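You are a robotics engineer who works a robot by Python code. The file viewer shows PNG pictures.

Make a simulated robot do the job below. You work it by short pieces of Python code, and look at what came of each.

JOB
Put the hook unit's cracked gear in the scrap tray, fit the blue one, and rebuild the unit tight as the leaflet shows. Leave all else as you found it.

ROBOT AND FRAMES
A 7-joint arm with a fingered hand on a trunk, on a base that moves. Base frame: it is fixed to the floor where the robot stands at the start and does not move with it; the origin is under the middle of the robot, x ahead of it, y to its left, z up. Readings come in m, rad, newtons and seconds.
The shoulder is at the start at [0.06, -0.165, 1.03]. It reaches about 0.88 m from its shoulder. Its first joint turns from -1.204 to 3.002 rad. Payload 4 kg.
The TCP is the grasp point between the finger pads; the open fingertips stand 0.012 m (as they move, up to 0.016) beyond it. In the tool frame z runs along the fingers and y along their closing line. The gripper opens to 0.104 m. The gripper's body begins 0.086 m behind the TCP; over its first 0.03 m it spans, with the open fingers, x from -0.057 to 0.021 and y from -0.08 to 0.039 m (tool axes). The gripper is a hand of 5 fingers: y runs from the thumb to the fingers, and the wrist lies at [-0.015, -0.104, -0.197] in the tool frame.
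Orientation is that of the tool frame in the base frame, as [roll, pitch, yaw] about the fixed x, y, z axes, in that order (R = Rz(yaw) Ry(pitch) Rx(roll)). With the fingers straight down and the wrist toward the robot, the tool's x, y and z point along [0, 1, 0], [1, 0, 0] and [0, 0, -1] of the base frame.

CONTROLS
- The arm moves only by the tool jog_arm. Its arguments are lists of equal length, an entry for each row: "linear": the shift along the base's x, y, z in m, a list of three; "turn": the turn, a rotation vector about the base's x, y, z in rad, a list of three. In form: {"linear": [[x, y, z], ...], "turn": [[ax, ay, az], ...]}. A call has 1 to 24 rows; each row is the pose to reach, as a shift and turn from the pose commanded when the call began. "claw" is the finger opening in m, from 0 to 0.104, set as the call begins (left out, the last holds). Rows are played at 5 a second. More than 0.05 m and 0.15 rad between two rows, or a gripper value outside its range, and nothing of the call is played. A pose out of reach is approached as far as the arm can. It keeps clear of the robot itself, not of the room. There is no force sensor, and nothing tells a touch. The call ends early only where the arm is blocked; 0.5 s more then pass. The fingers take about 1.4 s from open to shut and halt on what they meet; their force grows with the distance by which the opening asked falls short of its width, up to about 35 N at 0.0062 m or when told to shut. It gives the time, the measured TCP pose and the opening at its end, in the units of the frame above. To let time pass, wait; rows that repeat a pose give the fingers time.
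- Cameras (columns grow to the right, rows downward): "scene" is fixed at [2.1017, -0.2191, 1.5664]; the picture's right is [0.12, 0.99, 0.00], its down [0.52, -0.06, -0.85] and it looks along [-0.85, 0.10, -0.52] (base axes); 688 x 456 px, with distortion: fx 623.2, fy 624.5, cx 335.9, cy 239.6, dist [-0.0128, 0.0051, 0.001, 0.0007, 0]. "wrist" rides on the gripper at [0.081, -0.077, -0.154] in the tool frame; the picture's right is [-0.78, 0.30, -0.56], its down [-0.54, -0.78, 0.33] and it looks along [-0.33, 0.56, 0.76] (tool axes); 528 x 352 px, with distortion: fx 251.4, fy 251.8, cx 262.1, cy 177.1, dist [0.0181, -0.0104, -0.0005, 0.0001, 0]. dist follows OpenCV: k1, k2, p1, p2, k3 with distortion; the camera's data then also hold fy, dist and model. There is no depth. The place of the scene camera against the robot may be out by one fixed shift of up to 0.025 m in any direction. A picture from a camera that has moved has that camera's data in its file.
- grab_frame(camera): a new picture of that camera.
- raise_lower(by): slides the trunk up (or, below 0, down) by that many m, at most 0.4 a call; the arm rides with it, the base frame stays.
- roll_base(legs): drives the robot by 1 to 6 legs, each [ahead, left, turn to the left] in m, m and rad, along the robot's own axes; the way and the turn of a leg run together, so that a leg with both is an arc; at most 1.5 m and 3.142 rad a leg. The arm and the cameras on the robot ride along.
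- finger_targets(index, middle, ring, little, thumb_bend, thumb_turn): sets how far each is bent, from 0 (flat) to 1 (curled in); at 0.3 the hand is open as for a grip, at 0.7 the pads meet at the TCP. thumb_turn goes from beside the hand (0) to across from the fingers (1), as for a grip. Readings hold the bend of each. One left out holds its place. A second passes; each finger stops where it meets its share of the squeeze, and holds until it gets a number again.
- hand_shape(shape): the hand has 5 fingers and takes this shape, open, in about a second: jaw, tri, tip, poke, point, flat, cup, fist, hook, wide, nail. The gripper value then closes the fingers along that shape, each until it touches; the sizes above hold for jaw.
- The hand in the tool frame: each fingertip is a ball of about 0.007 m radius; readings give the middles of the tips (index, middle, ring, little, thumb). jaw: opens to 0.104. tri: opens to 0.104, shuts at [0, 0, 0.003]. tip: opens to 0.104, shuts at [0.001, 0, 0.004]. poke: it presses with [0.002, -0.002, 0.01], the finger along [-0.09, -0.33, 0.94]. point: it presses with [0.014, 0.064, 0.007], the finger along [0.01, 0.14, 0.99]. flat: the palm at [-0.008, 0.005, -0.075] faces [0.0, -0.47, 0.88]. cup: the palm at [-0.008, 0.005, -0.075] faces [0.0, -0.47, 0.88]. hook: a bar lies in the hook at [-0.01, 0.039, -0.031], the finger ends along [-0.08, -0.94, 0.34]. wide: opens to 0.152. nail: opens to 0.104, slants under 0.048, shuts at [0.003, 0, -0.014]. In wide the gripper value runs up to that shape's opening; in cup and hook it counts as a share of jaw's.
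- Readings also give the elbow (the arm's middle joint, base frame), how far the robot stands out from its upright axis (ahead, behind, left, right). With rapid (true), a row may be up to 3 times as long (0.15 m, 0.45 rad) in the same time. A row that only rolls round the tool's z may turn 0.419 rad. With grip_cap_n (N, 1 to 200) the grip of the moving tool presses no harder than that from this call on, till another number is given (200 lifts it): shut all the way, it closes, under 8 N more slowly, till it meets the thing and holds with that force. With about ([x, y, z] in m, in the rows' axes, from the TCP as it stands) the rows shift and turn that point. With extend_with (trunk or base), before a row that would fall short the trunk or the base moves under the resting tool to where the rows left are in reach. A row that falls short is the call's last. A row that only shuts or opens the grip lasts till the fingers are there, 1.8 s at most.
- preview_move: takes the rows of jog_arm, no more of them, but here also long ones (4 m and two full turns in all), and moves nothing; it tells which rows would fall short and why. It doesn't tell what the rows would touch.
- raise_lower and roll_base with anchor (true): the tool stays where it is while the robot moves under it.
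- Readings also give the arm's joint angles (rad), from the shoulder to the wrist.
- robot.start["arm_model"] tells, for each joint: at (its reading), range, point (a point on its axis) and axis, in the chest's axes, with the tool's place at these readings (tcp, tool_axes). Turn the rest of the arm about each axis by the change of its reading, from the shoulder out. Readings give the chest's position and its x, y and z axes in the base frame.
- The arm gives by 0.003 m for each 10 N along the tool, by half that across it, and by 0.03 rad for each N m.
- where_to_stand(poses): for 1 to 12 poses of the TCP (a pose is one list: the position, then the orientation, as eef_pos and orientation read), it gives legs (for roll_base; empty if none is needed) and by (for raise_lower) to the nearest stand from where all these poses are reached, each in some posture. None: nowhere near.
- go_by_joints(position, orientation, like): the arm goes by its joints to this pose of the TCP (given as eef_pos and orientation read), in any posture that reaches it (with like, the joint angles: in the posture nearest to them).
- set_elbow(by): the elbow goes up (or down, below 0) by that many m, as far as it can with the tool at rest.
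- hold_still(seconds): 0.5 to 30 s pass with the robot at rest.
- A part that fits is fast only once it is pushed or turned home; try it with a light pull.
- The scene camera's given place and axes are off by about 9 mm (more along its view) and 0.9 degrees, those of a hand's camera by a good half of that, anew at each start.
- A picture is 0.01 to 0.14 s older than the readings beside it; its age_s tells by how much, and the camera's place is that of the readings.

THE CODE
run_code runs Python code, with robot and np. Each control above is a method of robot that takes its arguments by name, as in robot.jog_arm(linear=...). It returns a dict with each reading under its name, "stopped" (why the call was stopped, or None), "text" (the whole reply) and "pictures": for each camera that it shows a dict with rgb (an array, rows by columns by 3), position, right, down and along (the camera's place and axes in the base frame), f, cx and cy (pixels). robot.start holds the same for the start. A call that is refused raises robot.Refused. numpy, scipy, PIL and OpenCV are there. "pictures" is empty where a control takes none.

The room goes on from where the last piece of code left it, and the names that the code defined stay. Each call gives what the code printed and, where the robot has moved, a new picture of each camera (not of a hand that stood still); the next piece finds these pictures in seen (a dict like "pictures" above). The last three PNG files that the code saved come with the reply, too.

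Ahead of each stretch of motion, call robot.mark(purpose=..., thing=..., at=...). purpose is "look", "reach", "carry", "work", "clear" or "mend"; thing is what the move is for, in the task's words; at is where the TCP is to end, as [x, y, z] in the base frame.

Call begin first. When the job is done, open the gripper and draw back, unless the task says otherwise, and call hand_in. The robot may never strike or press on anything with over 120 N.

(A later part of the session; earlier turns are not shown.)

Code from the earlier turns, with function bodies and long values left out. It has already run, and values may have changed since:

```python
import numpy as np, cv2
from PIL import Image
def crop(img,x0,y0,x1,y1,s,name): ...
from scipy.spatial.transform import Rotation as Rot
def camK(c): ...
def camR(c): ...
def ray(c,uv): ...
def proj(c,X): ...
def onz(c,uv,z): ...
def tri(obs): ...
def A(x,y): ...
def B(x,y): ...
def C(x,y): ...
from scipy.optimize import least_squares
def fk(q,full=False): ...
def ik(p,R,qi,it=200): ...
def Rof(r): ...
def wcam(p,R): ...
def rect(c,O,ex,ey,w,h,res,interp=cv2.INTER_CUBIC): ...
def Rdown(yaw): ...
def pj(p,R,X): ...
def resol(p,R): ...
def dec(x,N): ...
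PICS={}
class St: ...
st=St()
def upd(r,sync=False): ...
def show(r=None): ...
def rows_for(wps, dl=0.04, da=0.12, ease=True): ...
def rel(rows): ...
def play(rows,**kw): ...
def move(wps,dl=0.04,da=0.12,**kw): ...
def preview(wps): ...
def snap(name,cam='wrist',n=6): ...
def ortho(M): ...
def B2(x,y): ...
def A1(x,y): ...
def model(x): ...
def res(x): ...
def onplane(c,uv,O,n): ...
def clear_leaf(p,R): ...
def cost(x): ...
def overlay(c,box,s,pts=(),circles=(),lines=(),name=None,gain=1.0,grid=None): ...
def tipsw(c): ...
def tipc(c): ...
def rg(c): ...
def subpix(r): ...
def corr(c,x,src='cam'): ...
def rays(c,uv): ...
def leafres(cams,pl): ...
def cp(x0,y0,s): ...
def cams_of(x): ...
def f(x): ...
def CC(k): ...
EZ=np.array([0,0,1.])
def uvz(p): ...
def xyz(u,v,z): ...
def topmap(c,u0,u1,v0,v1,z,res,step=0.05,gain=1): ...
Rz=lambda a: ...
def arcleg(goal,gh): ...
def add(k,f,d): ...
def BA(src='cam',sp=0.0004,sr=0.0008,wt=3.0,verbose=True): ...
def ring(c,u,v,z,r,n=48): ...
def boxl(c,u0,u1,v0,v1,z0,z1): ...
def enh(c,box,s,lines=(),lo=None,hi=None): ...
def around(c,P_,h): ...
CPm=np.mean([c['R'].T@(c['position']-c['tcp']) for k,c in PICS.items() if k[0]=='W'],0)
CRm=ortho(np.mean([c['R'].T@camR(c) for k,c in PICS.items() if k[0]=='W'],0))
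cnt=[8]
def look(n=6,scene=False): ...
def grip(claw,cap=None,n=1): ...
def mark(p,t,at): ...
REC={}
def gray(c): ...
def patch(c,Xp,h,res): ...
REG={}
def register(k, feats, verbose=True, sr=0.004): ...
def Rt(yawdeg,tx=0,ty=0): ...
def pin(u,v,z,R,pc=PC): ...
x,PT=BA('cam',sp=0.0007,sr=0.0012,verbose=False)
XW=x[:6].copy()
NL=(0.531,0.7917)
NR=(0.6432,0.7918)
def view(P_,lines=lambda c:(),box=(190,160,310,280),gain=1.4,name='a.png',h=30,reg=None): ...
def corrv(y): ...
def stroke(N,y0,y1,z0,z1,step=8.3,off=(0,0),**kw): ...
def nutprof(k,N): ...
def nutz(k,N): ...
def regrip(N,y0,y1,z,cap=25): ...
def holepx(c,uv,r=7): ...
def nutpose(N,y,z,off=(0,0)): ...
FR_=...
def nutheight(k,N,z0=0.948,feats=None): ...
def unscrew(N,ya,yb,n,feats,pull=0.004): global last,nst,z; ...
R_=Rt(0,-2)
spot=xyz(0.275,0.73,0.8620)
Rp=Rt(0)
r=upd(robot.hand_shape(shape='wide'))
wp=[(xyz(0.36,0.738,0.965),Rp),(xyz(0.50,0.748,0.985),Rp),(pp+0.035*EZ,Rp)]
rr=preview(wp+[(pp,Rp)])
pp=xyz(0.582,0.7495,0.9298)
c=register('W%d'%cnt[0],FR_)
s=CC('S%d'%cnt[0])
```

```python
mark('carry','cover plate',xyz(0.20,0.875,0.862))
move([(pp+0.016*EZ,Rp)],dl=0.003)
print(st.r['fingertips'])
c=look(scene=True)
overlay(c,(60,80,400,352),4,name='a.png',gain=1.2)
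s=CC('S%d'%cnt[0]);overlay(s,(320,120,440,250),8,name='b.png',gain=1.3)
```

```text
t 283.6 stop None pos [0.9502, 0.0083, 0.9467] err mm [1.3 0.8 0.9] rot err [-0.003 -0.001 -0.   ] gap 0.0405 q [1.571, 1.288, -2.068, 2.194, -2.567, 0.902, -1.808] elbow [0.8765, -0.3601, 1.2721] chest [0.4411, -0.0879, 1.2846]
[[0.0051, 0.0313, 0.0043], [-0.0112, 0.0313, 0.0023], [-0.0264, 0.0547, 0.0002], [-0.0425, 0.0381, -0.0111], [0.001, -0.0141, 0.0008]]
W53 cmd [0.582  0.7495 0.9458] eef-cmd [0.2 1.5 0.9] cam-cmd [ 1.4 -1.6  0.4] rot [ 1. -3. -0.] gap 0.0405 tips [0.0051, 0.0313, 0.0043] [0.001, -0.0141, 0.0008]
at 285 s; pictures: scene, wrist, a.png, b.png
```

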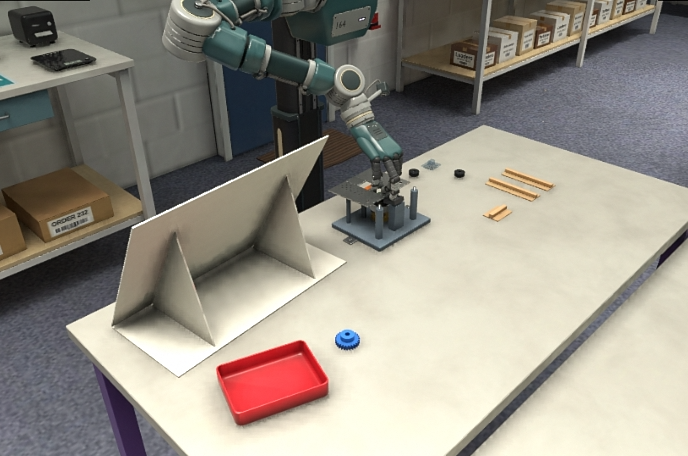

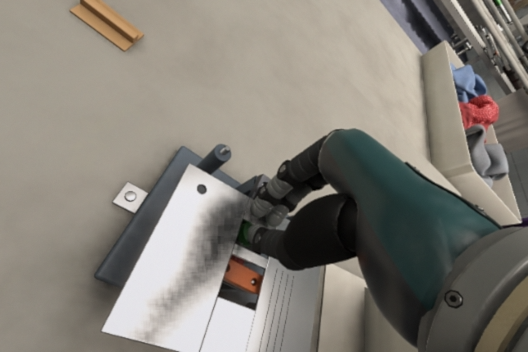

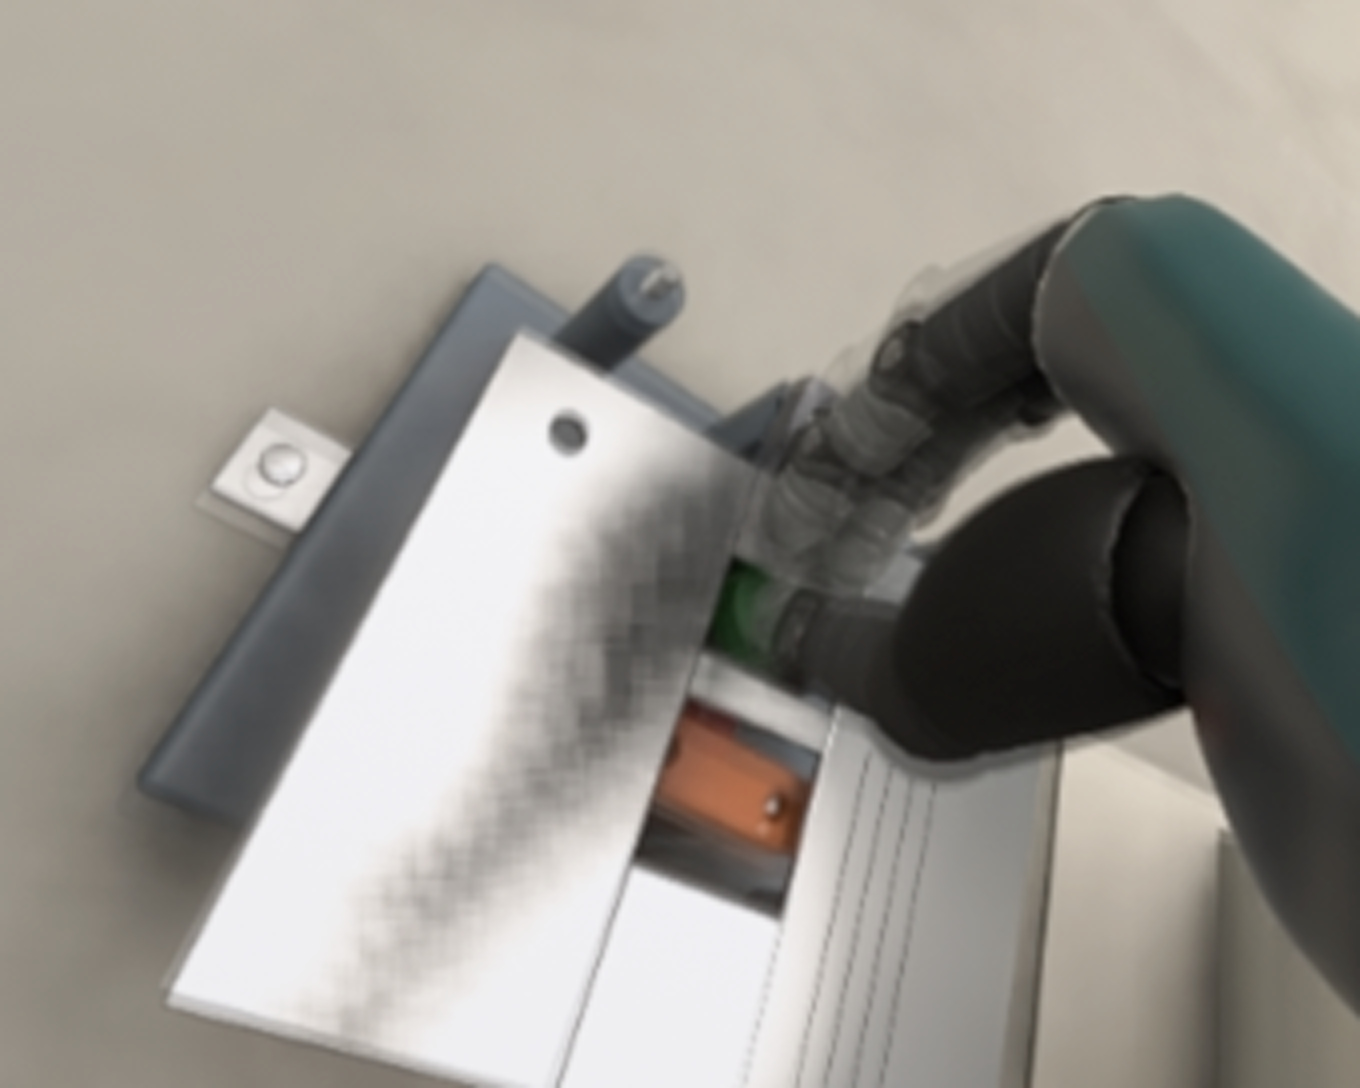

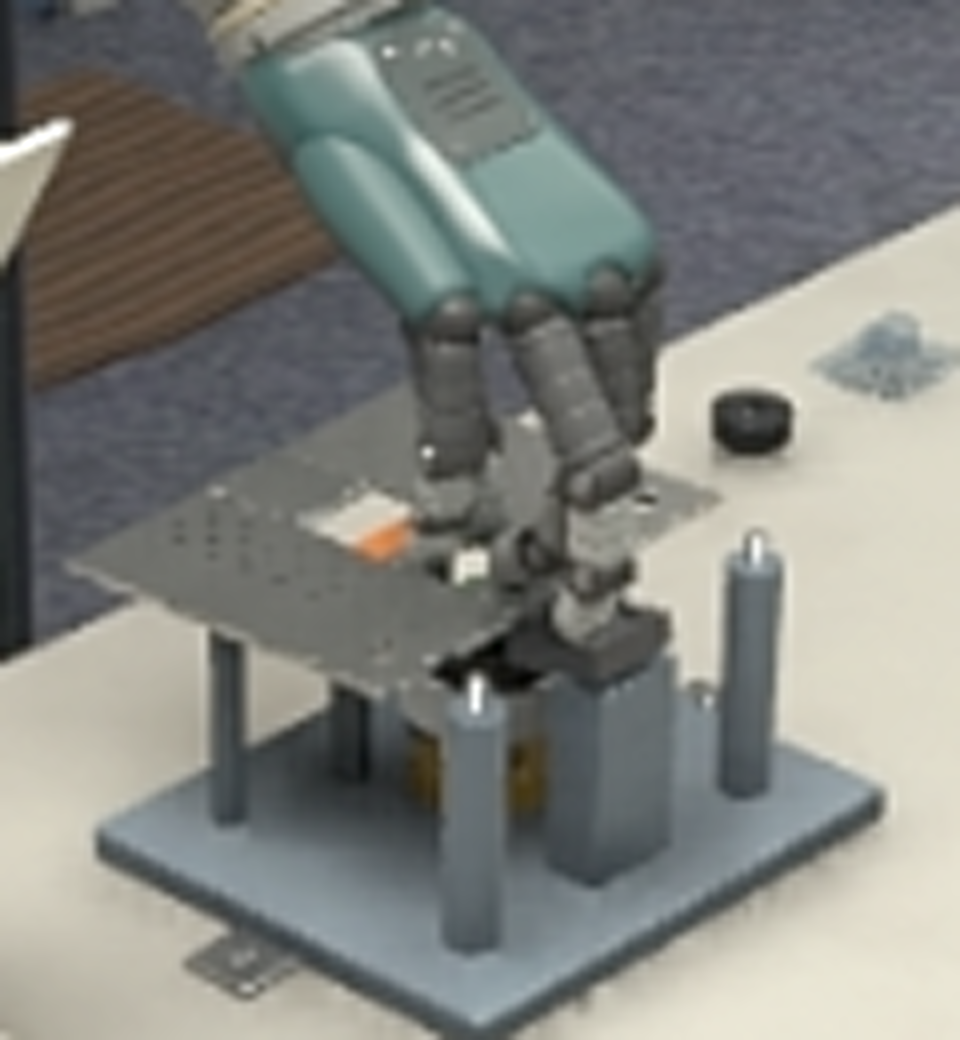

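```python
mark('mend','cover plate',st.p)
r=upd(robot.hold_still(seconds=0.5));print(r['text'])
c=look(8,scene=True)
overlay(c,(80,120,360,352),5,name='a.png',gain=1.5,grid=20)
overlay(c,(215,165,325,275),10,name='c.png',gain=1.8,circles=tipc(c))
s=CC('S%d'%cnt[0]);overlay(s,(320,150,430,240),12,name='b.png',gain=1.4,grid=10)
```

```text
time: 285.5
eef_pos: [0.9495, 0.006, 0.9475]
orientation: [3.14, 0.003, 2.239]
finger_gap: 0.0
shape: wide
bend: [0.7, 0.71, 0.46, 0.71, 0.72, 1.0]
fingertips: [[0.0054, 0.004, 0.0042], [-0.0113, 0.0035, 0.0049], [-0.0269, 0.0382, 0.0], [-0.0418, 0.0065, -0.0119], [0.0, -0.0064, 0.003]]
joint angles: [1.569, 1.288, -2.068, 2.197, -2.573, 0.904, -1.805]
elbow: [0.8765, -0.3601, 1.2721]
trunk travel left (down, up): [-0.779, 0.131]
robot x, y, heading: [0.4365, -0.0865, 0.67]
stands out: [0.522, 0.24, 0.24, 0.564]
chest position: [0.4406, -0.0881, 1.2848]
chest axes: [[0.7833, 0.6216, -0.0016], [-0.6216, 0.7833, 0.0034], [0.0034, -0.0016, 1.0]]
W54 cmd [0.582  0.7495 0.9458] eef-cmd [ 1.6 -0.5  1.7] cam-cmd [ 1.3 -1.9  0.4] rot [ 0. -3. -1.] gap 0.0 tips [0.0054, 0.004, 0.0042] [0.0, -0.0064, 0.003]
at 286 s; pictures: scene, wrist, a.png, c.png, b.png
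```

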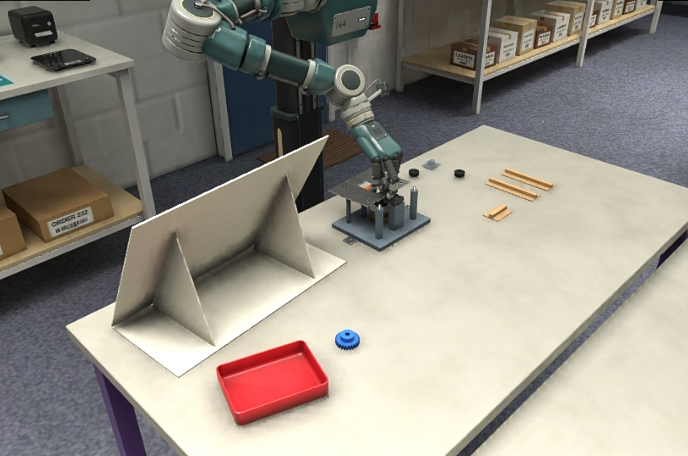

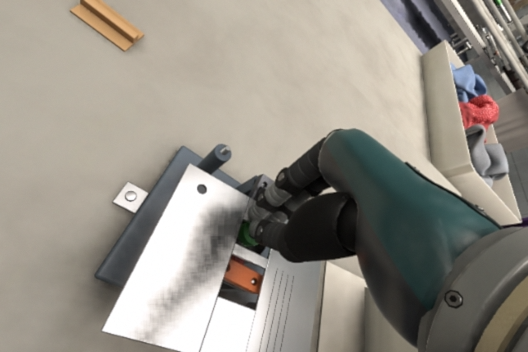

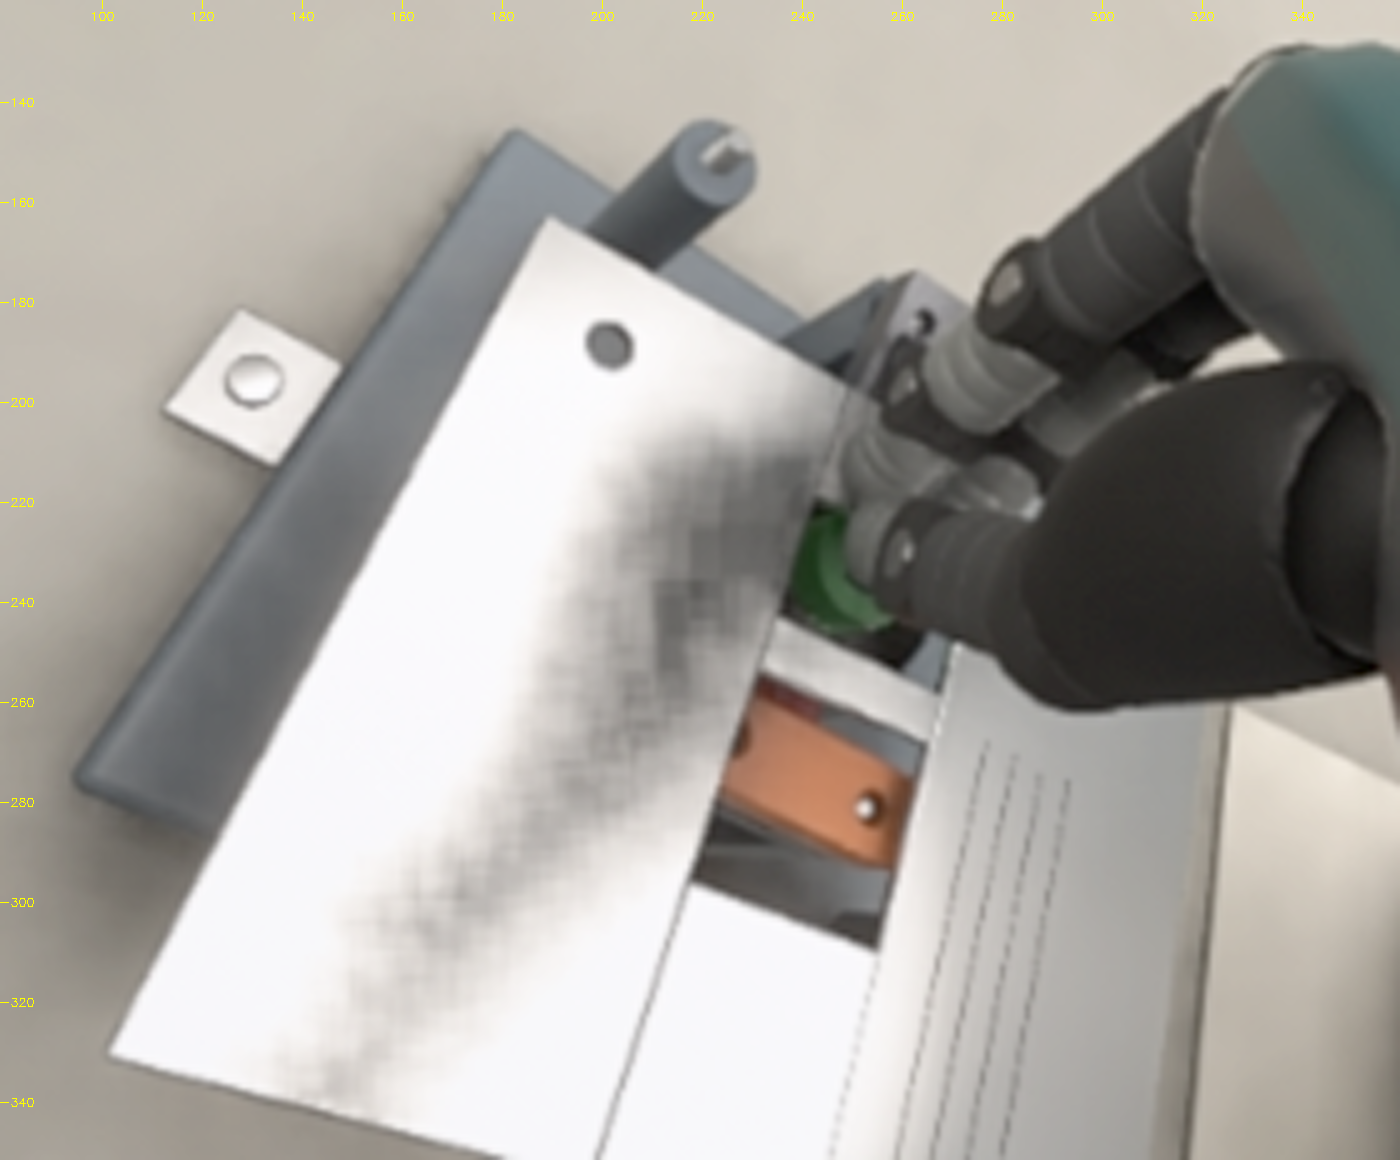

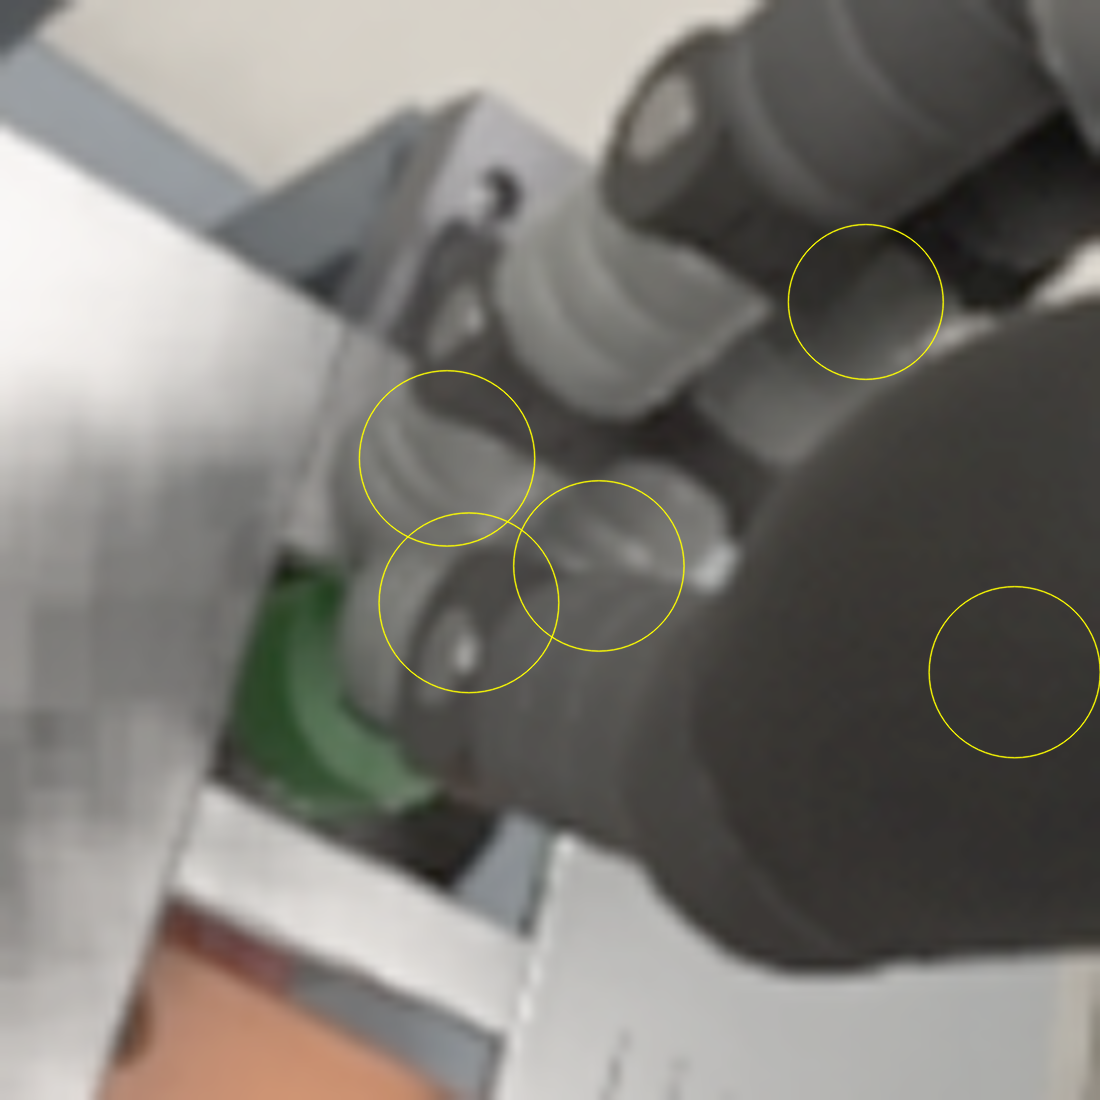

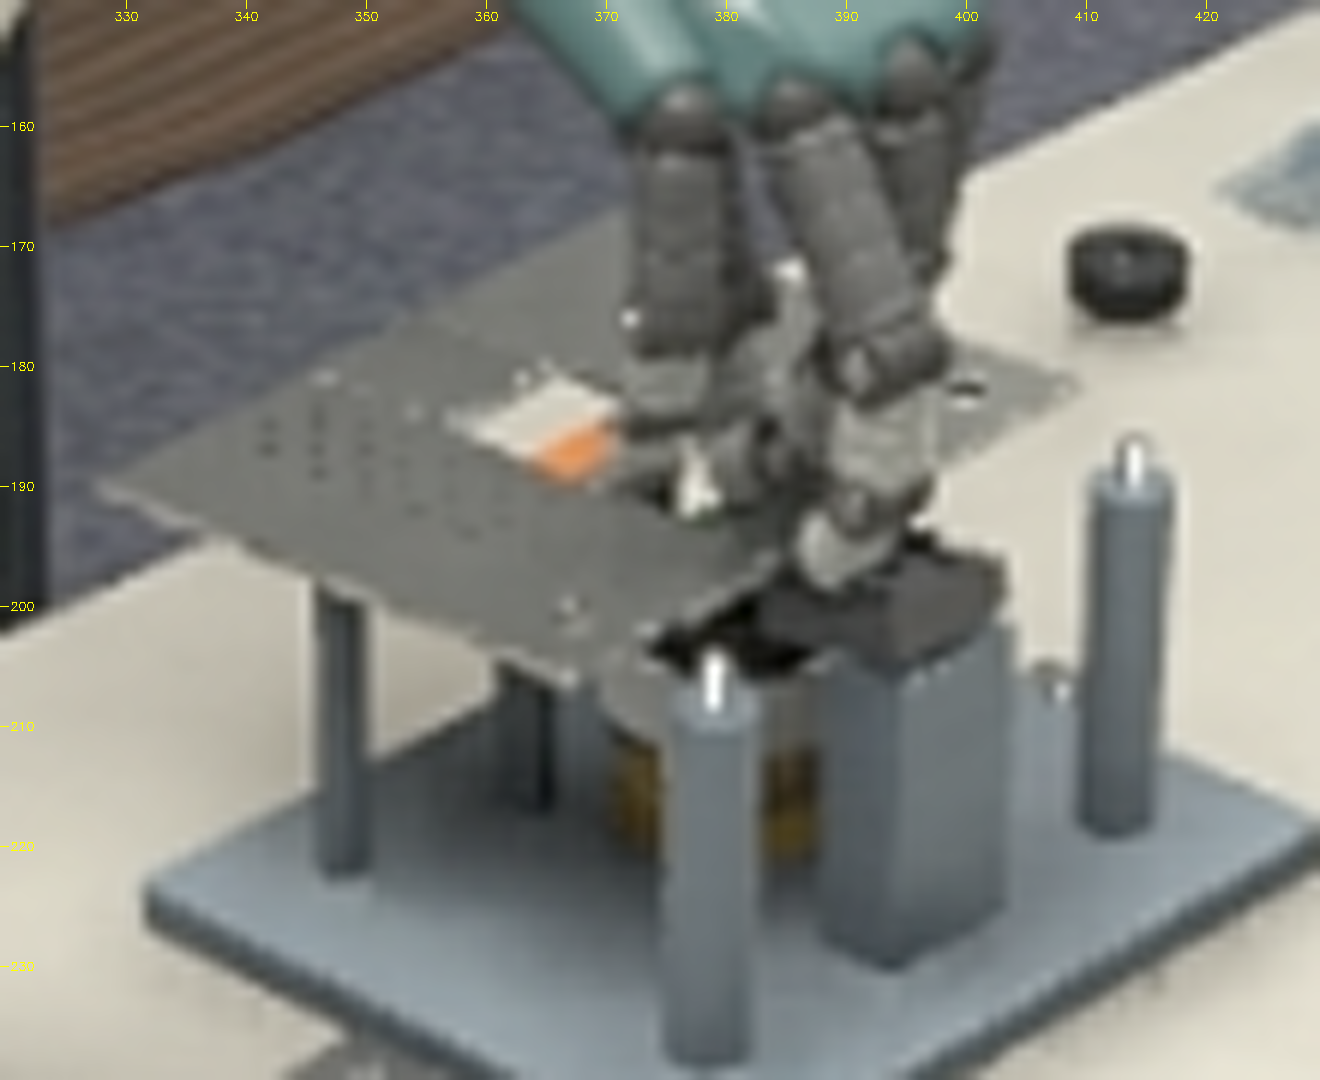

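```python
ZC=0.9335
PM={'cFL':(0.514,0.8057),'cFR':(0.660,0.8057),'cNL':(0.514,0.694),'cNR':(0.660,0.694),'hL':NL,'hR':NR,'sFL':(0.571,0.7862),'sFR':(0.603,0.7862),'sNL':(0.571,0.7655),'sNR':(0.603,0.7655),'wFL':(0.571,0.7577),'wFR':(0.603,0.7577),'wNL':(0.571,0.7277),'wNR':(0.603,0.7277)}
PC0=np.array([0.587,0.75,ZC])
def plpt(x,n):
    q=np.array([*PM[n],ZC])-PC0;return xyz(*(PC0+x[:3]+Rot.from_rotvec(x[3:6]).apply(q)))
def fitplate(obs,x0=np.zeros(6)):
    f=lambda x:np.concatenate([(proj(c,plpt(x,n))[0]-uv)*w for c,n,uv,w in obs])
    o=least_squares(f,x0,loss='soft_l1',x_scale=0.01);print('plate d(mm)',np.round(o.x[:3]*1e3,1),'rot deg',np.round(np.degrees(o.x[3:]),2),'res',np.round(o.fun,1));return o.x
FBASE=[(PT['tF'],'W50'),(PT['tN'],'W50'),(xyz(0.5035,0.8199,0.8594),'W50'),(xyz(0.5035,0.671,0.8594),'W50'),(xyz(0.491,0.7455,0.853),'W50')]
c=register('W54',FBASE);s=CC('S54');g=cp(80,120,5);h=cp(320,150,12)
obs=[(c,n,g(*uv),1) for n,uv in dict(cFL=(549,214),hL=(610,346),cNL=(108,1053),sNL=(778,616),wFL=(760,675),wNL=(690,882),wNR=(877,951),wFR=(926,742),sNR=(941,695)).items()]
obs+=[(s,n,h(*uv),1) for n,uv in dict(cNR=(97,486),cFR=(572,683),cFL=(1080,383),hL=(965,390)).items()]
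xp=fitplate(obs)
for n in PM: print(n,uvz(plpt(xp,n)))
print([uvz(t) for t in tipsw(PICS['W54'])])
# posts and block from the scene picture
for n,uv in dict(frontR=(342,868),rearR=(706,1050),rearL=(1115,825),blockBR=(893,968),blockFR=(820,925),blockBL=(1005,905),bridge=(540,812)).items(): print(n,uvz(onz(s,h(*uv),0.8594)))
print('bar pin',uvz(onz(c,g(868,806),0.918)),uvz(onz(c,g(868,806),0.922)))
```

```text
W54 n 4 rms 0.16 tcp [0.581  0.7505 0.9468] -cmd [-1.  1.  1.]
plate d(mm) [  0.7 -37.5  -0.3] rot deg [0.49 0.53 3.31] res [-0.   0.3  0.4  0.  -0.1  0.2 -0.3  0.1  0.  -1.7 -0.2 -0.   0.   0.2  0.5  0.4 -0.1  0.   0.3  0.2  0.2  0.   0.3 -0.1  0.1  0.2]
cFL [0.5117 0.7638 0.9343]
cFR [0.6574 0.7723 0.933 ]
cNL [0.5181 0.6523 0.9333]
cNR [0.6638 0.6608 0.932 ]
hL [0.5294 0.7509 0.934 ]
hR [0.6414 0.7574 0.933 ]
sFL [0.5697 0.7477 0.9336]
sFR [0.6016 0.7495 0.9333]
sNL [0.5709 0.727  0.9334]
sNR [0.6028 0.7289 0.9331]
wFL [0.5713 0.7192 0.9334]
wFR [0.6033 0.7211 0.9331]
wNL [0.5731 0.6893 0.9331]
wNR [0.605  0.6911 0.9328]
[array([0.5782, 0.753 , 0.9433]), array([0.5949, 0.7525, 0.9426]), array([0.6105, 0.7872, 0.9476]), array([0.6253, 0.7555, 0.9595]), array([0.5836, 0.7426, 0.9445])]
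frontR [0.6421 0.7005 0.8594]
rearR [0.6415 0.7907 0.8594]
rearL [0.5306 0.7922 0.8594]
blockBR [0.5975 0.7961 0.8594]
blockFR [0.5956 0.7768 0.8594]
blockBL [0.5667 0.7963 0.8594]
bridge [0.6018 0.7127 0.8594]
bar pin [0.6049 0.7123 0.918 ] [0.6026 0.7113 0.922 ]
at 286 s; pictures: none, as the robot has not moved
```

```python
move([(st.p+0.04*EZ,st.R)],dl=0.012,claw=0.03)
r=upd(robot.hand_shape(shape='tri'));print(r['finger_gap'],r['fingertips'])
c=look(scene=True);kA=cnt[0]
yp=np.degrees(xp[5])
Rq=Rt(-90+yp)
move([(xyz(0.63,0.712,0.975),Rq)],claw=0.07,da=0.14)
print(st.r['fingertips'])
c=look(8,scene=True)
overlay(CC('W%d'%kA),(60,120,340,352),5,name='c.png',gain=1.4,grid=20)
overlay(c,(120,90,400,352),5,name='a.png',gain=1.4,grid=20,circles=tipc(c))
s=CC('S%d'%kA);overlay(s,(320,150,440,255),11,name='b.png',gain=1.4,grid=10)
```

```text
t 287.0 stop None pos [0.9494, 0.0085, 0.9871] err mm [0.5 1.  1.3] rot err [-0.003  0.     0.003] gap 0.0293 q [1.649, 1.328, -2.018, 2.246, -2.436, 0.967, -1.904] elbow [0.8678, -0.3719, 1.2827] chest [0.4407, -0.0882, 1.2848]
0.1024 [[0.0082, 0.0566, 0.0046], [-0.0089, 0.0583, 0.0041], [-0.0253, -0.0084, -0.0515], [-0.0352, -0.0091, -0.0571], [0.0002, -0.0592, 0.0021]]
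W55 cmd [0.582  0.7495 0.9858] eef-cmd [ 0.7 -0.4  1.1] cam-cmd [ 0.7  1.1 -0.4] rot [ 0. -2. -2.] gap 0.1024 tips [0.0082, 0.0566, 0.0046] [0.0002, -0.0592, 0.0021]
t 290.7 stop None pos [0.9491, -0.054, 0.9756] err mm [-0.1 -0.6  0.6] rot err [-0.002  0.003  0.001] gap 0.0691 q [1.504, 1.051, -1.868, 2.122, -2.107, 1.859, -0.52] elbow [0.9109, -0.2884, 1.2676] chest [0.4417, -0.0881, 1.286]
[[0.0088, 0.0417, 0.0041], [-0.0093, 0.0418, 0.0036], [-0.0241, -0.0074, -0.0557], [-0.0352, -0.0078, -0.0625], [-0.0004, -0.0428, 0.0027]]
W56 cmd [0.63  0.712 0.975] eef-cmd [ 0.4 -0.5  0.6] cam-cmd [-0.7 -2.7  1.4] rot [-6.  1.  2.] gap 0.0691 tips [0.0088, 0.0417, 0.0041] [-0.0004, -0.0428, 0.0027]
at 291 s; pictures: scene, wrist, c.png, a.png, b.png
```

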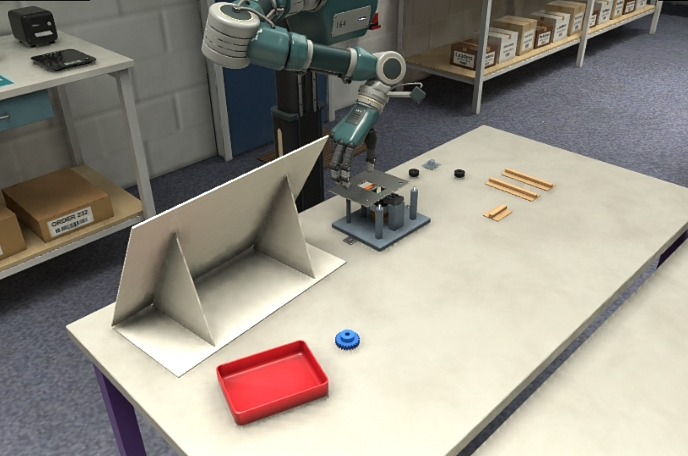

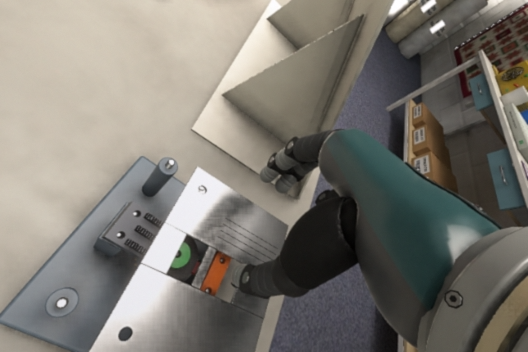

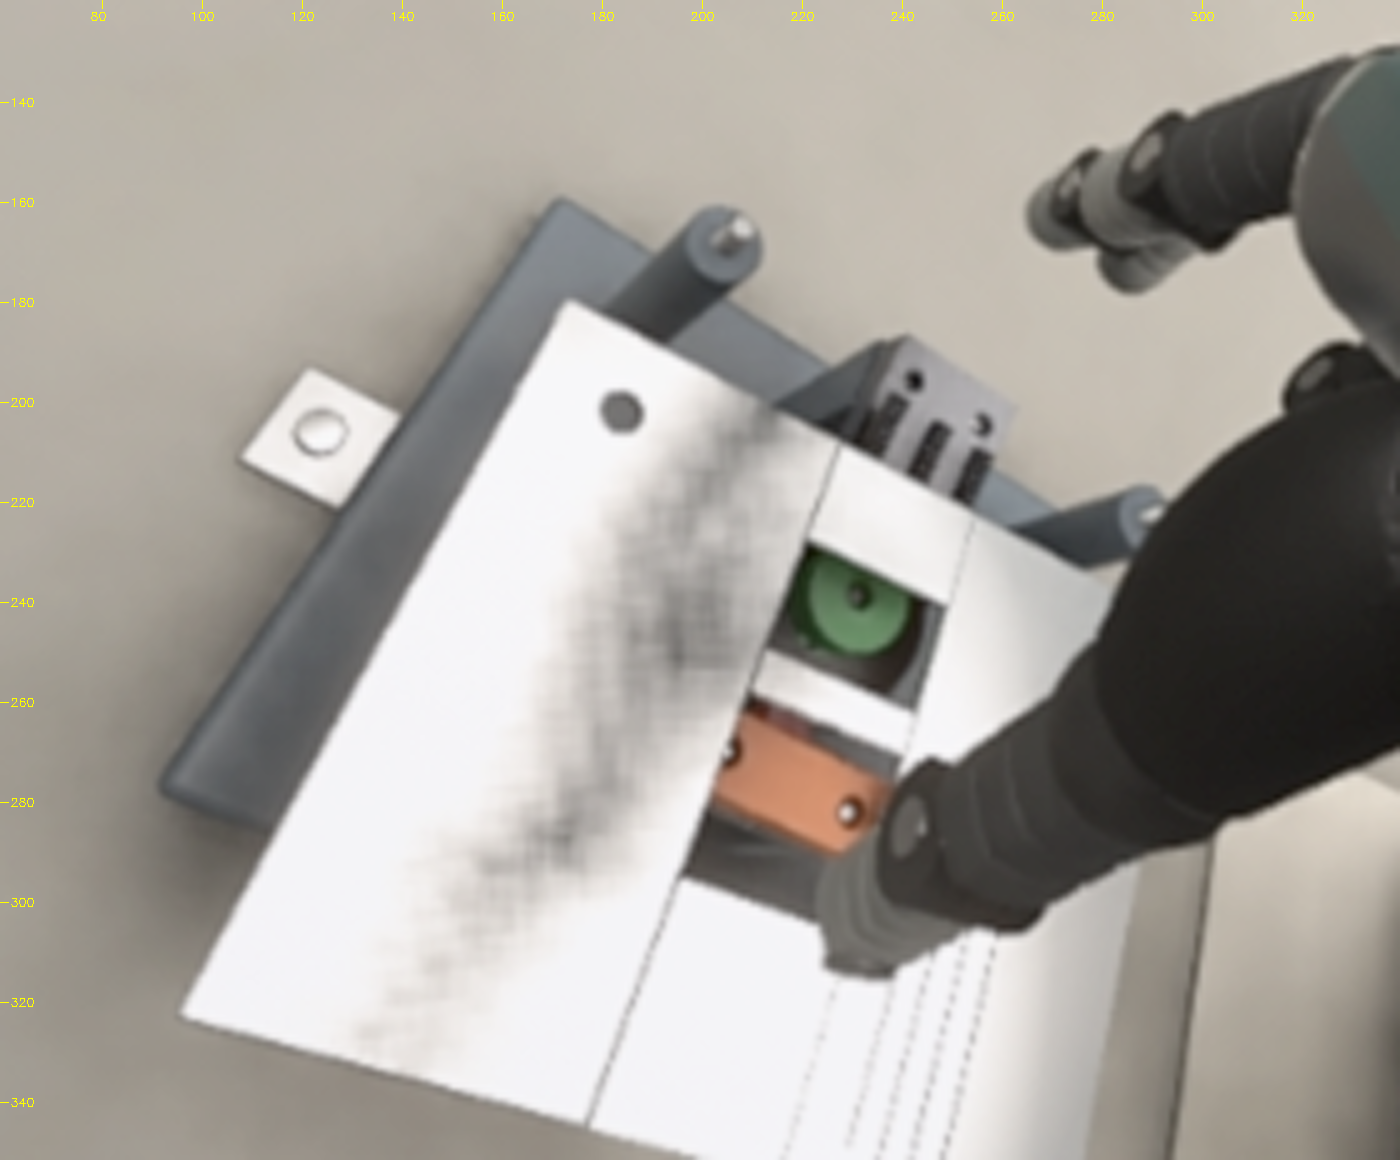

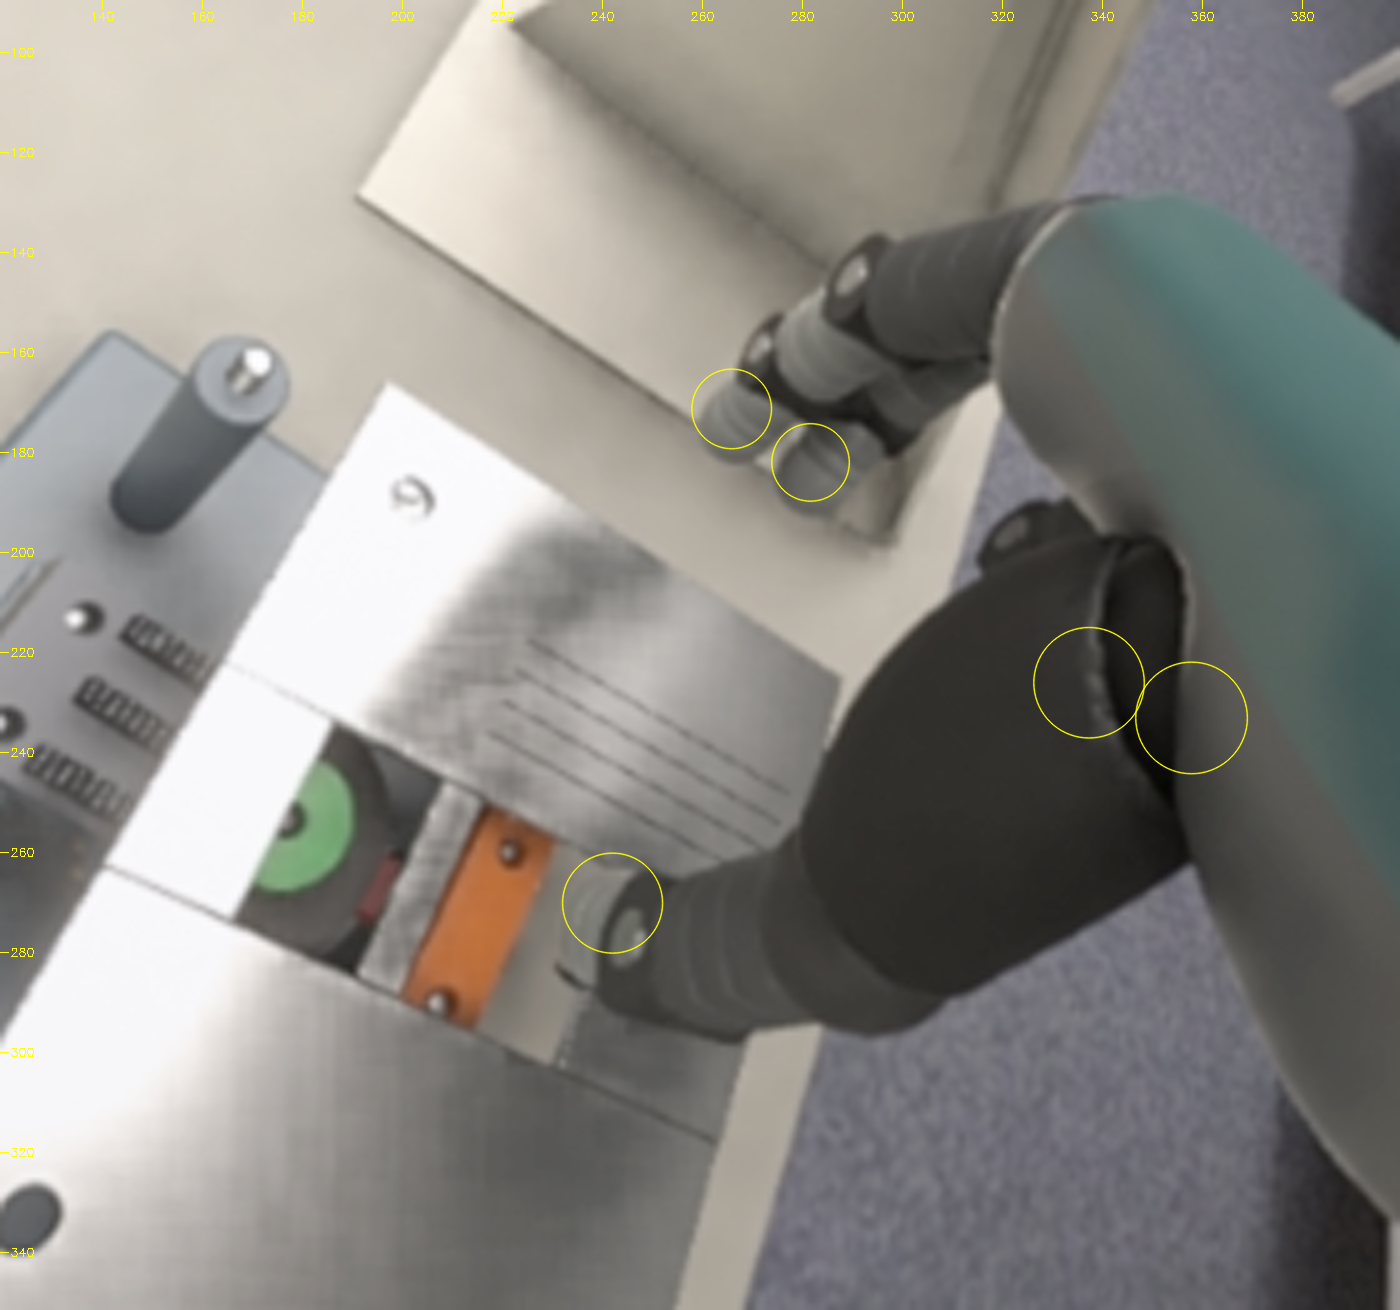

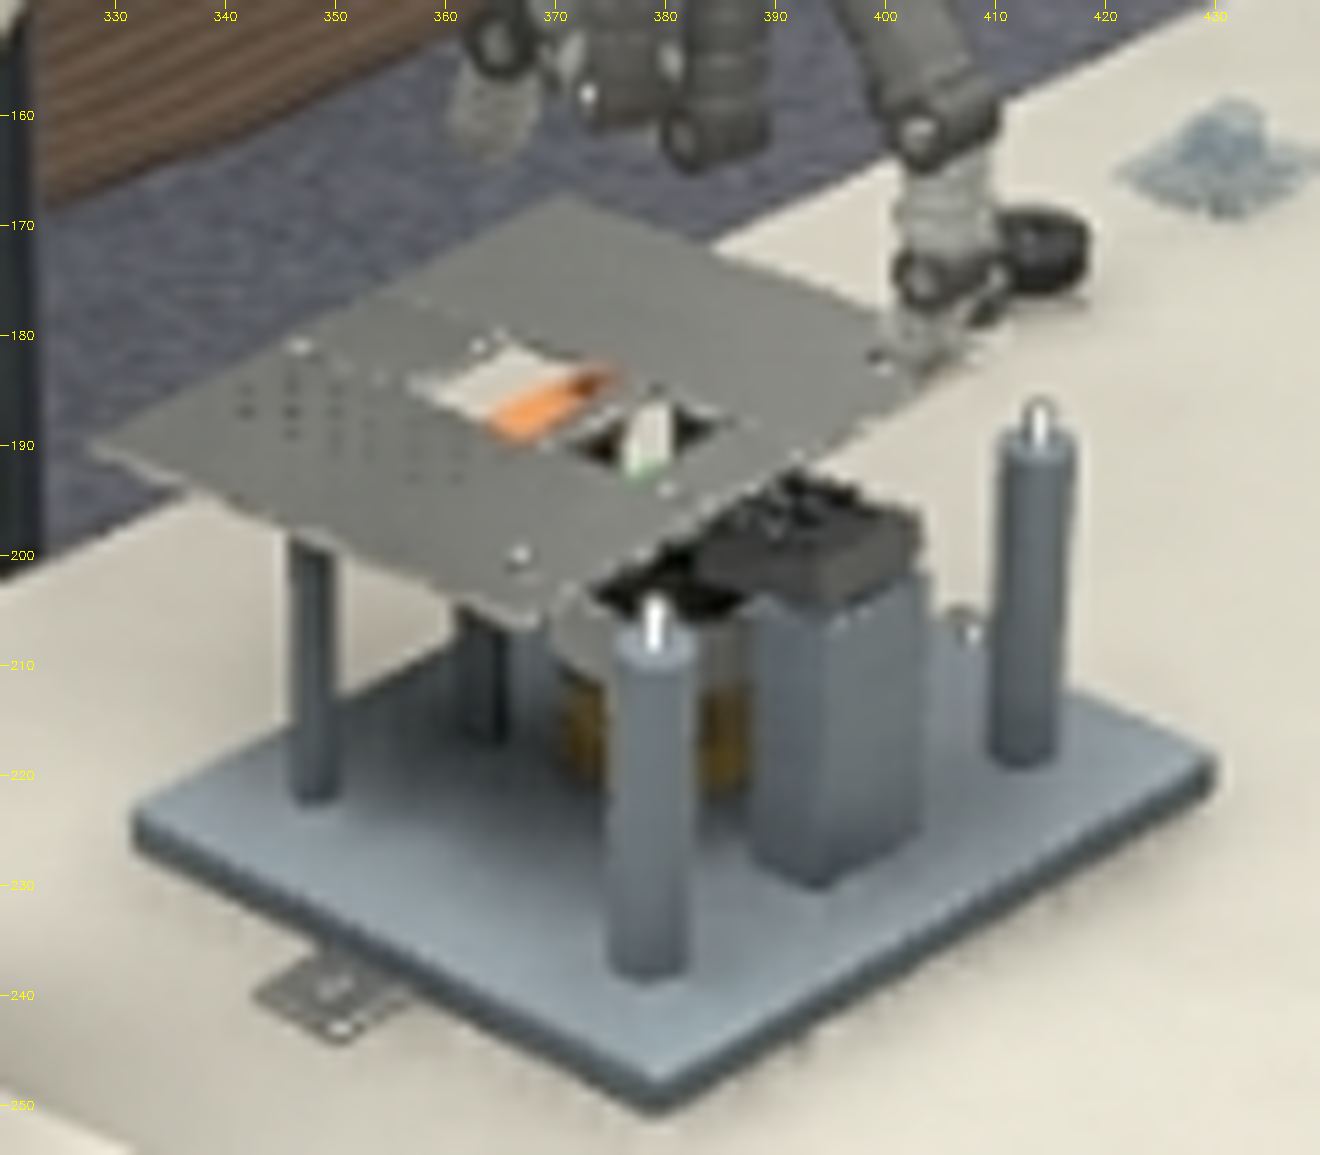

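```python
g5=cp(60,120,5);g6_=cp(120,90,5)
c5=register('W55',FBASE)
def pnp(k,obs,sp=0.0015,sr=0.002):
    c=CC(k);Xs=np.array([a for a,b in obs]);U=np.array([b for a,b in obs])
    o=least_squares(lambda x:np.r_[(proj(corr(c,x),Xs)-U).ravel()/0.3,x[:3]/sp,x[3:]/sr],np.zeros(6),loss='soft_l1',x_scale=0.001);c2=corr(c,o.x);REG[k]=c2
    Mn=camR(c2)@Rot.from_rotvec(XW[3:]).as_matrix().T;pos=c2['position']-Mn@XW[:3];Rr=Mn@CRm.T;c2['tcpr']=pos-Rr@CPm;c2['Rr']=Rr
    print(k,'res',np.round(o.fun[:-6]*.3,1),'tcp-cmd',np.round(uvz(c2['tcpr']-c['cmd'][0])*1e3,1));return c2
c6=pnp('W56',[(PT['lb'],g6_(356,198)),(xyz(*NR,0.9385),g6_(257,361)),(xyz(*NR,0.9315),g6_(240,381))])
o5={n:g5(*uv) for n,uv in dict(cFL=(567,298),hL=(622,412),cNL=(179,1016),sFL=(808,543),sFR=(947,606),sNL=(767,649),sNR=(916,713),wFL=(749,695),wNL=(681,877)).items()}
o6={n:g6_(*uv) for n,uv in dict(cFR=(388,382),hR=(411,497),cNR=(842,680),sFR=(333,722),sFL=(236,917),sNR=(443,779),sNL=(358,970),wFR=(487,803),wFL=(403,993),wNL=(556,1063),hL=(30,1218)).items()}
xp5=fitplate([(c5,n,uv,1) for n,uv in o5.items()],xp);xp6=fitplate([(c6,n,uv,1) for n,uv in o6.items()],xp)
c6=pnp('W56',[(PT['lb'],g6_(356,198)),(xyz(*NR,0.9385),g6_(257,361))]+[(plpt(xp5,n),uv) for n,uv in o6.items()])
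for n,a,b in(('barR',(850,812),(512,852)),('barL',(731,749),(443,1003)),('dogR',(983,425),(85,618)),('dogL',(914,381),(5,722))):
    X_,e=tri([(c5,g5(*a)),(c6,g6_(*b))]);PT[n]=X_;print(n,uvz(X_),e)
for n in('wFR','wNR','cFR','cNR'): print(n,uvz(plpt(xp5,n)))
zb=PT['barR'][2]
print([uvz(onz(c6,g6_(*uv),zb)) for uv in((555,840),(473,1028),(480,830),(412,960))],[uvz(onz(c5,g5(*uv),zb)) for uv in((712,797),(835,853),(745,707),(890,778))])
```

```text
W55 n 5 rms 0.14 tcp [0.5817 0.7505 0.9865] -cmd [-0.3  1.   0.7]
W56 res [ 0.  -0.  -0.7  0.4  0.4 -0.5] tcp-cmd [-0.2 -1.3  1.6]
plate d(mm) [  1.  -37.9  -0.2] rot deg [1.29 0.45 3.42] res [ 0.3  0.4  0.2  0.3 -0.1  0.3 -0.1 -0.9  0.2  0.3 -0.1 -0.3 -0.1  0.2  0.1 -0.7 -0.3  0.1]
plate d(mm) [  1.  -38.4   0.6] rot deg [0.72 0.25 3.57] res [-0.1  0.2  0.5  0.3 -0.3 -0.4  0.5 -0.6 -0.5  0.3  0.3 -0.4 -0.3  0.8 -0.7 -1.  -0.5  0.2  0.5  0.6  0.4 -0.3]
W56 res [ 0.3 -0.2 -0.2  0.3  0.1 -0.1  0.6  0.1 -0.7 -0.2  0.6 -0.7 -0.5  0.2  0.3 -0.4 -0.3  0.8 -0.7 -1.  -0.5  0.2  0.3  0.7  0.2 -0.2] tcp-cmd [-0.2 -1.   0.6]
barR [0.6    0.7097 0.9277] [array([-0., -0.]), array([ 0., -0.])]
barL [0.5741 0.7101 0.9293] [array([-0., -0.]), array([ 0., -0.])]
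dogR [0.5962 0.7886 0.932 ] [array([-0.2, -0.2]), array([ 0.3, -0.2])]
dogL [0.5784 0.7887 0.9317] [array([-0., -0.]), array([ 0., -0.])]
wFR [0.6035 0.7208 0.9334]
wNR [0.6053 0.6908 0.9327]
cFR [0.6575 0.7721 0.9341]
cNR [0.6642 0.6606 0.9315]
[array([0.6056, 0.7033, 0.9277]), array([0.5732, 0.703 , 0.9277]), array([0.6004, 0.7167, 0.9277]), array([0.5776, 0.7174, 0.9277])] [array([0.5749, 0.7024, 0.9277]), array([0.6   , 0.7026, 0.9277]), array([0.574 , 0.7176, 0.9277]), array([0.6054, 0.7179, 0.9277])]
at 291 s; pictures: none, as the robot has not moved
```

```python
def tool(k,X_): c=PICS[k];return c['R'].T@(X_-c['tcp'])
hs=cp(385,90,12);hw=cp(225,120,7)
for n,a,b in(('iPIP',(130,778),(480,250)),('iDIP',(150,910),(355,380)),('tIP',(563,958),(180,1005)),('mDIP',(358,812),(478,632))):
    X_,e=tri([(CC('S16'),hs(*a)),(CC('W16'),hw(*b))]);print(n,tool('W16',X_),e)
def onx(k,uv,x):
    c=PICS[k];return tool(k,onplane(CC(k),uv,c['tcp']+x*c['R'][:,0],c['R'][:,0]))
print('S16',[onx('S16',hs(*uv),x_) for uv,x_ in(((200,560),0.012),((610,770),0.0),((540,560),0.0))],PICS['S16']['tips'])
def onxw(k,uv,x):
    c=wcam(np.zeros(3),np.eye(3));c.update(position=CPm,right=CRm[:,0],down=CRm[:,1],along=CRm[:,2]);return onplane(corr(c,XW),uv,np.array([x,0,0]),np.array([1.,0,0]))
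print('W16',onxw(0,hw(355,380),0.009),onxw(0,hw(480,250),0.012),onxw(0,hw(180,1005),0.009),onxw(0,hw(478,632),-0.002),onxw(0,hw(520,425),-0.001),onxw(0,hw(680,525),-0.018))
print('W56',onxw(0,g6_(760,348),0.016),onxw(0,g6_(850,272),0.018),onxw(0,g6_(627,936),0.009),PICS['W56']['tips'])
g_=cp(60,80,4);print('W52',onxw(0,g_(725,860),0.009),onxw(0,g_(932,258),0.016),PICS['W52']['tips'])
```

```text
iPIP [ 0.0105  0.039  -0.0352] [array([0.2, 0.3]), array([ 0.7, -0.6])]
iDIP [ 0.0065  0.0352 -0.009 ] [array([0. , 0.1]), array([ 0.1, -0.1])]
tIP [ 0.0073 -0.0413 -0.0181] [array([0.1, 0. ]), array([ 0.1, -0.3])]
mDIP [-0.0048  0.0015 -0.0306] [array([0.2, 0.2]), array([ 0.6, -0.8])]
S16 [array([ 0.012 ,  0.0292, -0.0799]), array([ 0.    , -0.0437, -0.0514]), array([-0.    , -0.0274, -0.087 ])] [[0.0005, 0.0288, 0.0039], [-0.0087, -0.0042, -0.0474], [-0.0249, -0.0075, -0.0545], [-0.0365, -0.0078, -0.0624], [0.0005, -0.0303, 0.0033]]
W16 [ 0.009   0.0347 -0.0103] [ 0.012   0.0401 -0.0341] [ 0.009  -0.0413 -0.0182] [-0.002   0.0005 -0.032 ] [-0.001   0.0263 -0.0309] [-0.018   0.021  -0.0393]
W56 [ 0.016   0.0464 -0.0087] [ 0.018   0.0472 -0.0343] [ 0.009  -0.0498 -0.0173] [[0.0088, 0.0417, 0.0041], [-0.0093, 0.0418, 0.0036], [-0.0241, -0.0074, -0.0557], [-0.0352, -0.0078, -0.0625], [-0.0004, -0.0428, 0.0027]]
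W52 [ 0.009  -0.0601 -0.0195] [ 0.016   0.0481 -0.0352] [[0.0062, 0.0621, 0.0012], [-0.0112, 0.0595, 0.0039], [-0.028, 0.0608, -0.0014], [-0.0437, 0.0539, -0.0175], [-0.0006, -0.0605, 0.0007]]
at 291 s; pictures: none, as the robot has not moved
```

```python
Rq=Rt(-90+3.4,-1.6)
TH_=np.array([-0.0003,-0.0390,0.0028])
def thumbat(u,v,z): return xyz(u,v,z)-Rq@TH_
mark('mend','cover plate',thumbat(0.616,0.711,0.9287))
move([(thumbat(0.592,0.705,0.95),Rq),(thumbat(0.592,0.705,0.9358),Rq)],dl=0.01,claw=0.062)
print(st.r['fingertips'])
c=look(scene=True);print([uvz(t) for t in tipsw(PICS['W%d'%cnt[0]])])
a=overlay(c,(170,140,330,330),5,gain=1.4)
s=CC('S%d'%cnt[0]);b=overlay(s,(315,150,410,245),10,gain=1.3)
Image.fromarray(np.hstack([a,b])).save('a.png')
```

```text
t 292.1 stop None pos [0.9452, -0.0574, 0.9412] err mm [-1.1 -0.7  1.5] rot err [ 0.005  0.007 -0.002] gap 0.0614 q [1.433, 1.021, -1.906, 2.091, -2.178, 1.82, -0.475] elbow [0.9074, -0.278, 1.2553] chest [0.4412, -0.0884, 1.2861]
[[0.0092, 0.0376, 0.004], [-0.0086, 0.0382, 0.0038], [-0.0253, -0.0073, -0.0555], [-0.0371, -0.0077, -0.0626], [0.0003, -0.0387, 0.0026]]
W57 cmd [0.6308 0.7076 0.9397] eef-cmd [-0.1 -1.3  1.5] cam-cmd [-0.3 -2.4  2. ] rot [-3.  6. -3.] gap 0.0614 tips [0.0092, 0.0376, 0.004] [0.0003, -0.0387, 0.0026]
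[array([0.6678, 0.7177, 0.9379]), array([0.6694, 0.7   , 0.9382]), array([0.6238, 0.6807, 0.9966]), array([0.6239, 0.6689, 1.0037]), array([0.5921, 0.7044, 0.9378])]
at 292 s; pictures: scene, wrist, a.png
```

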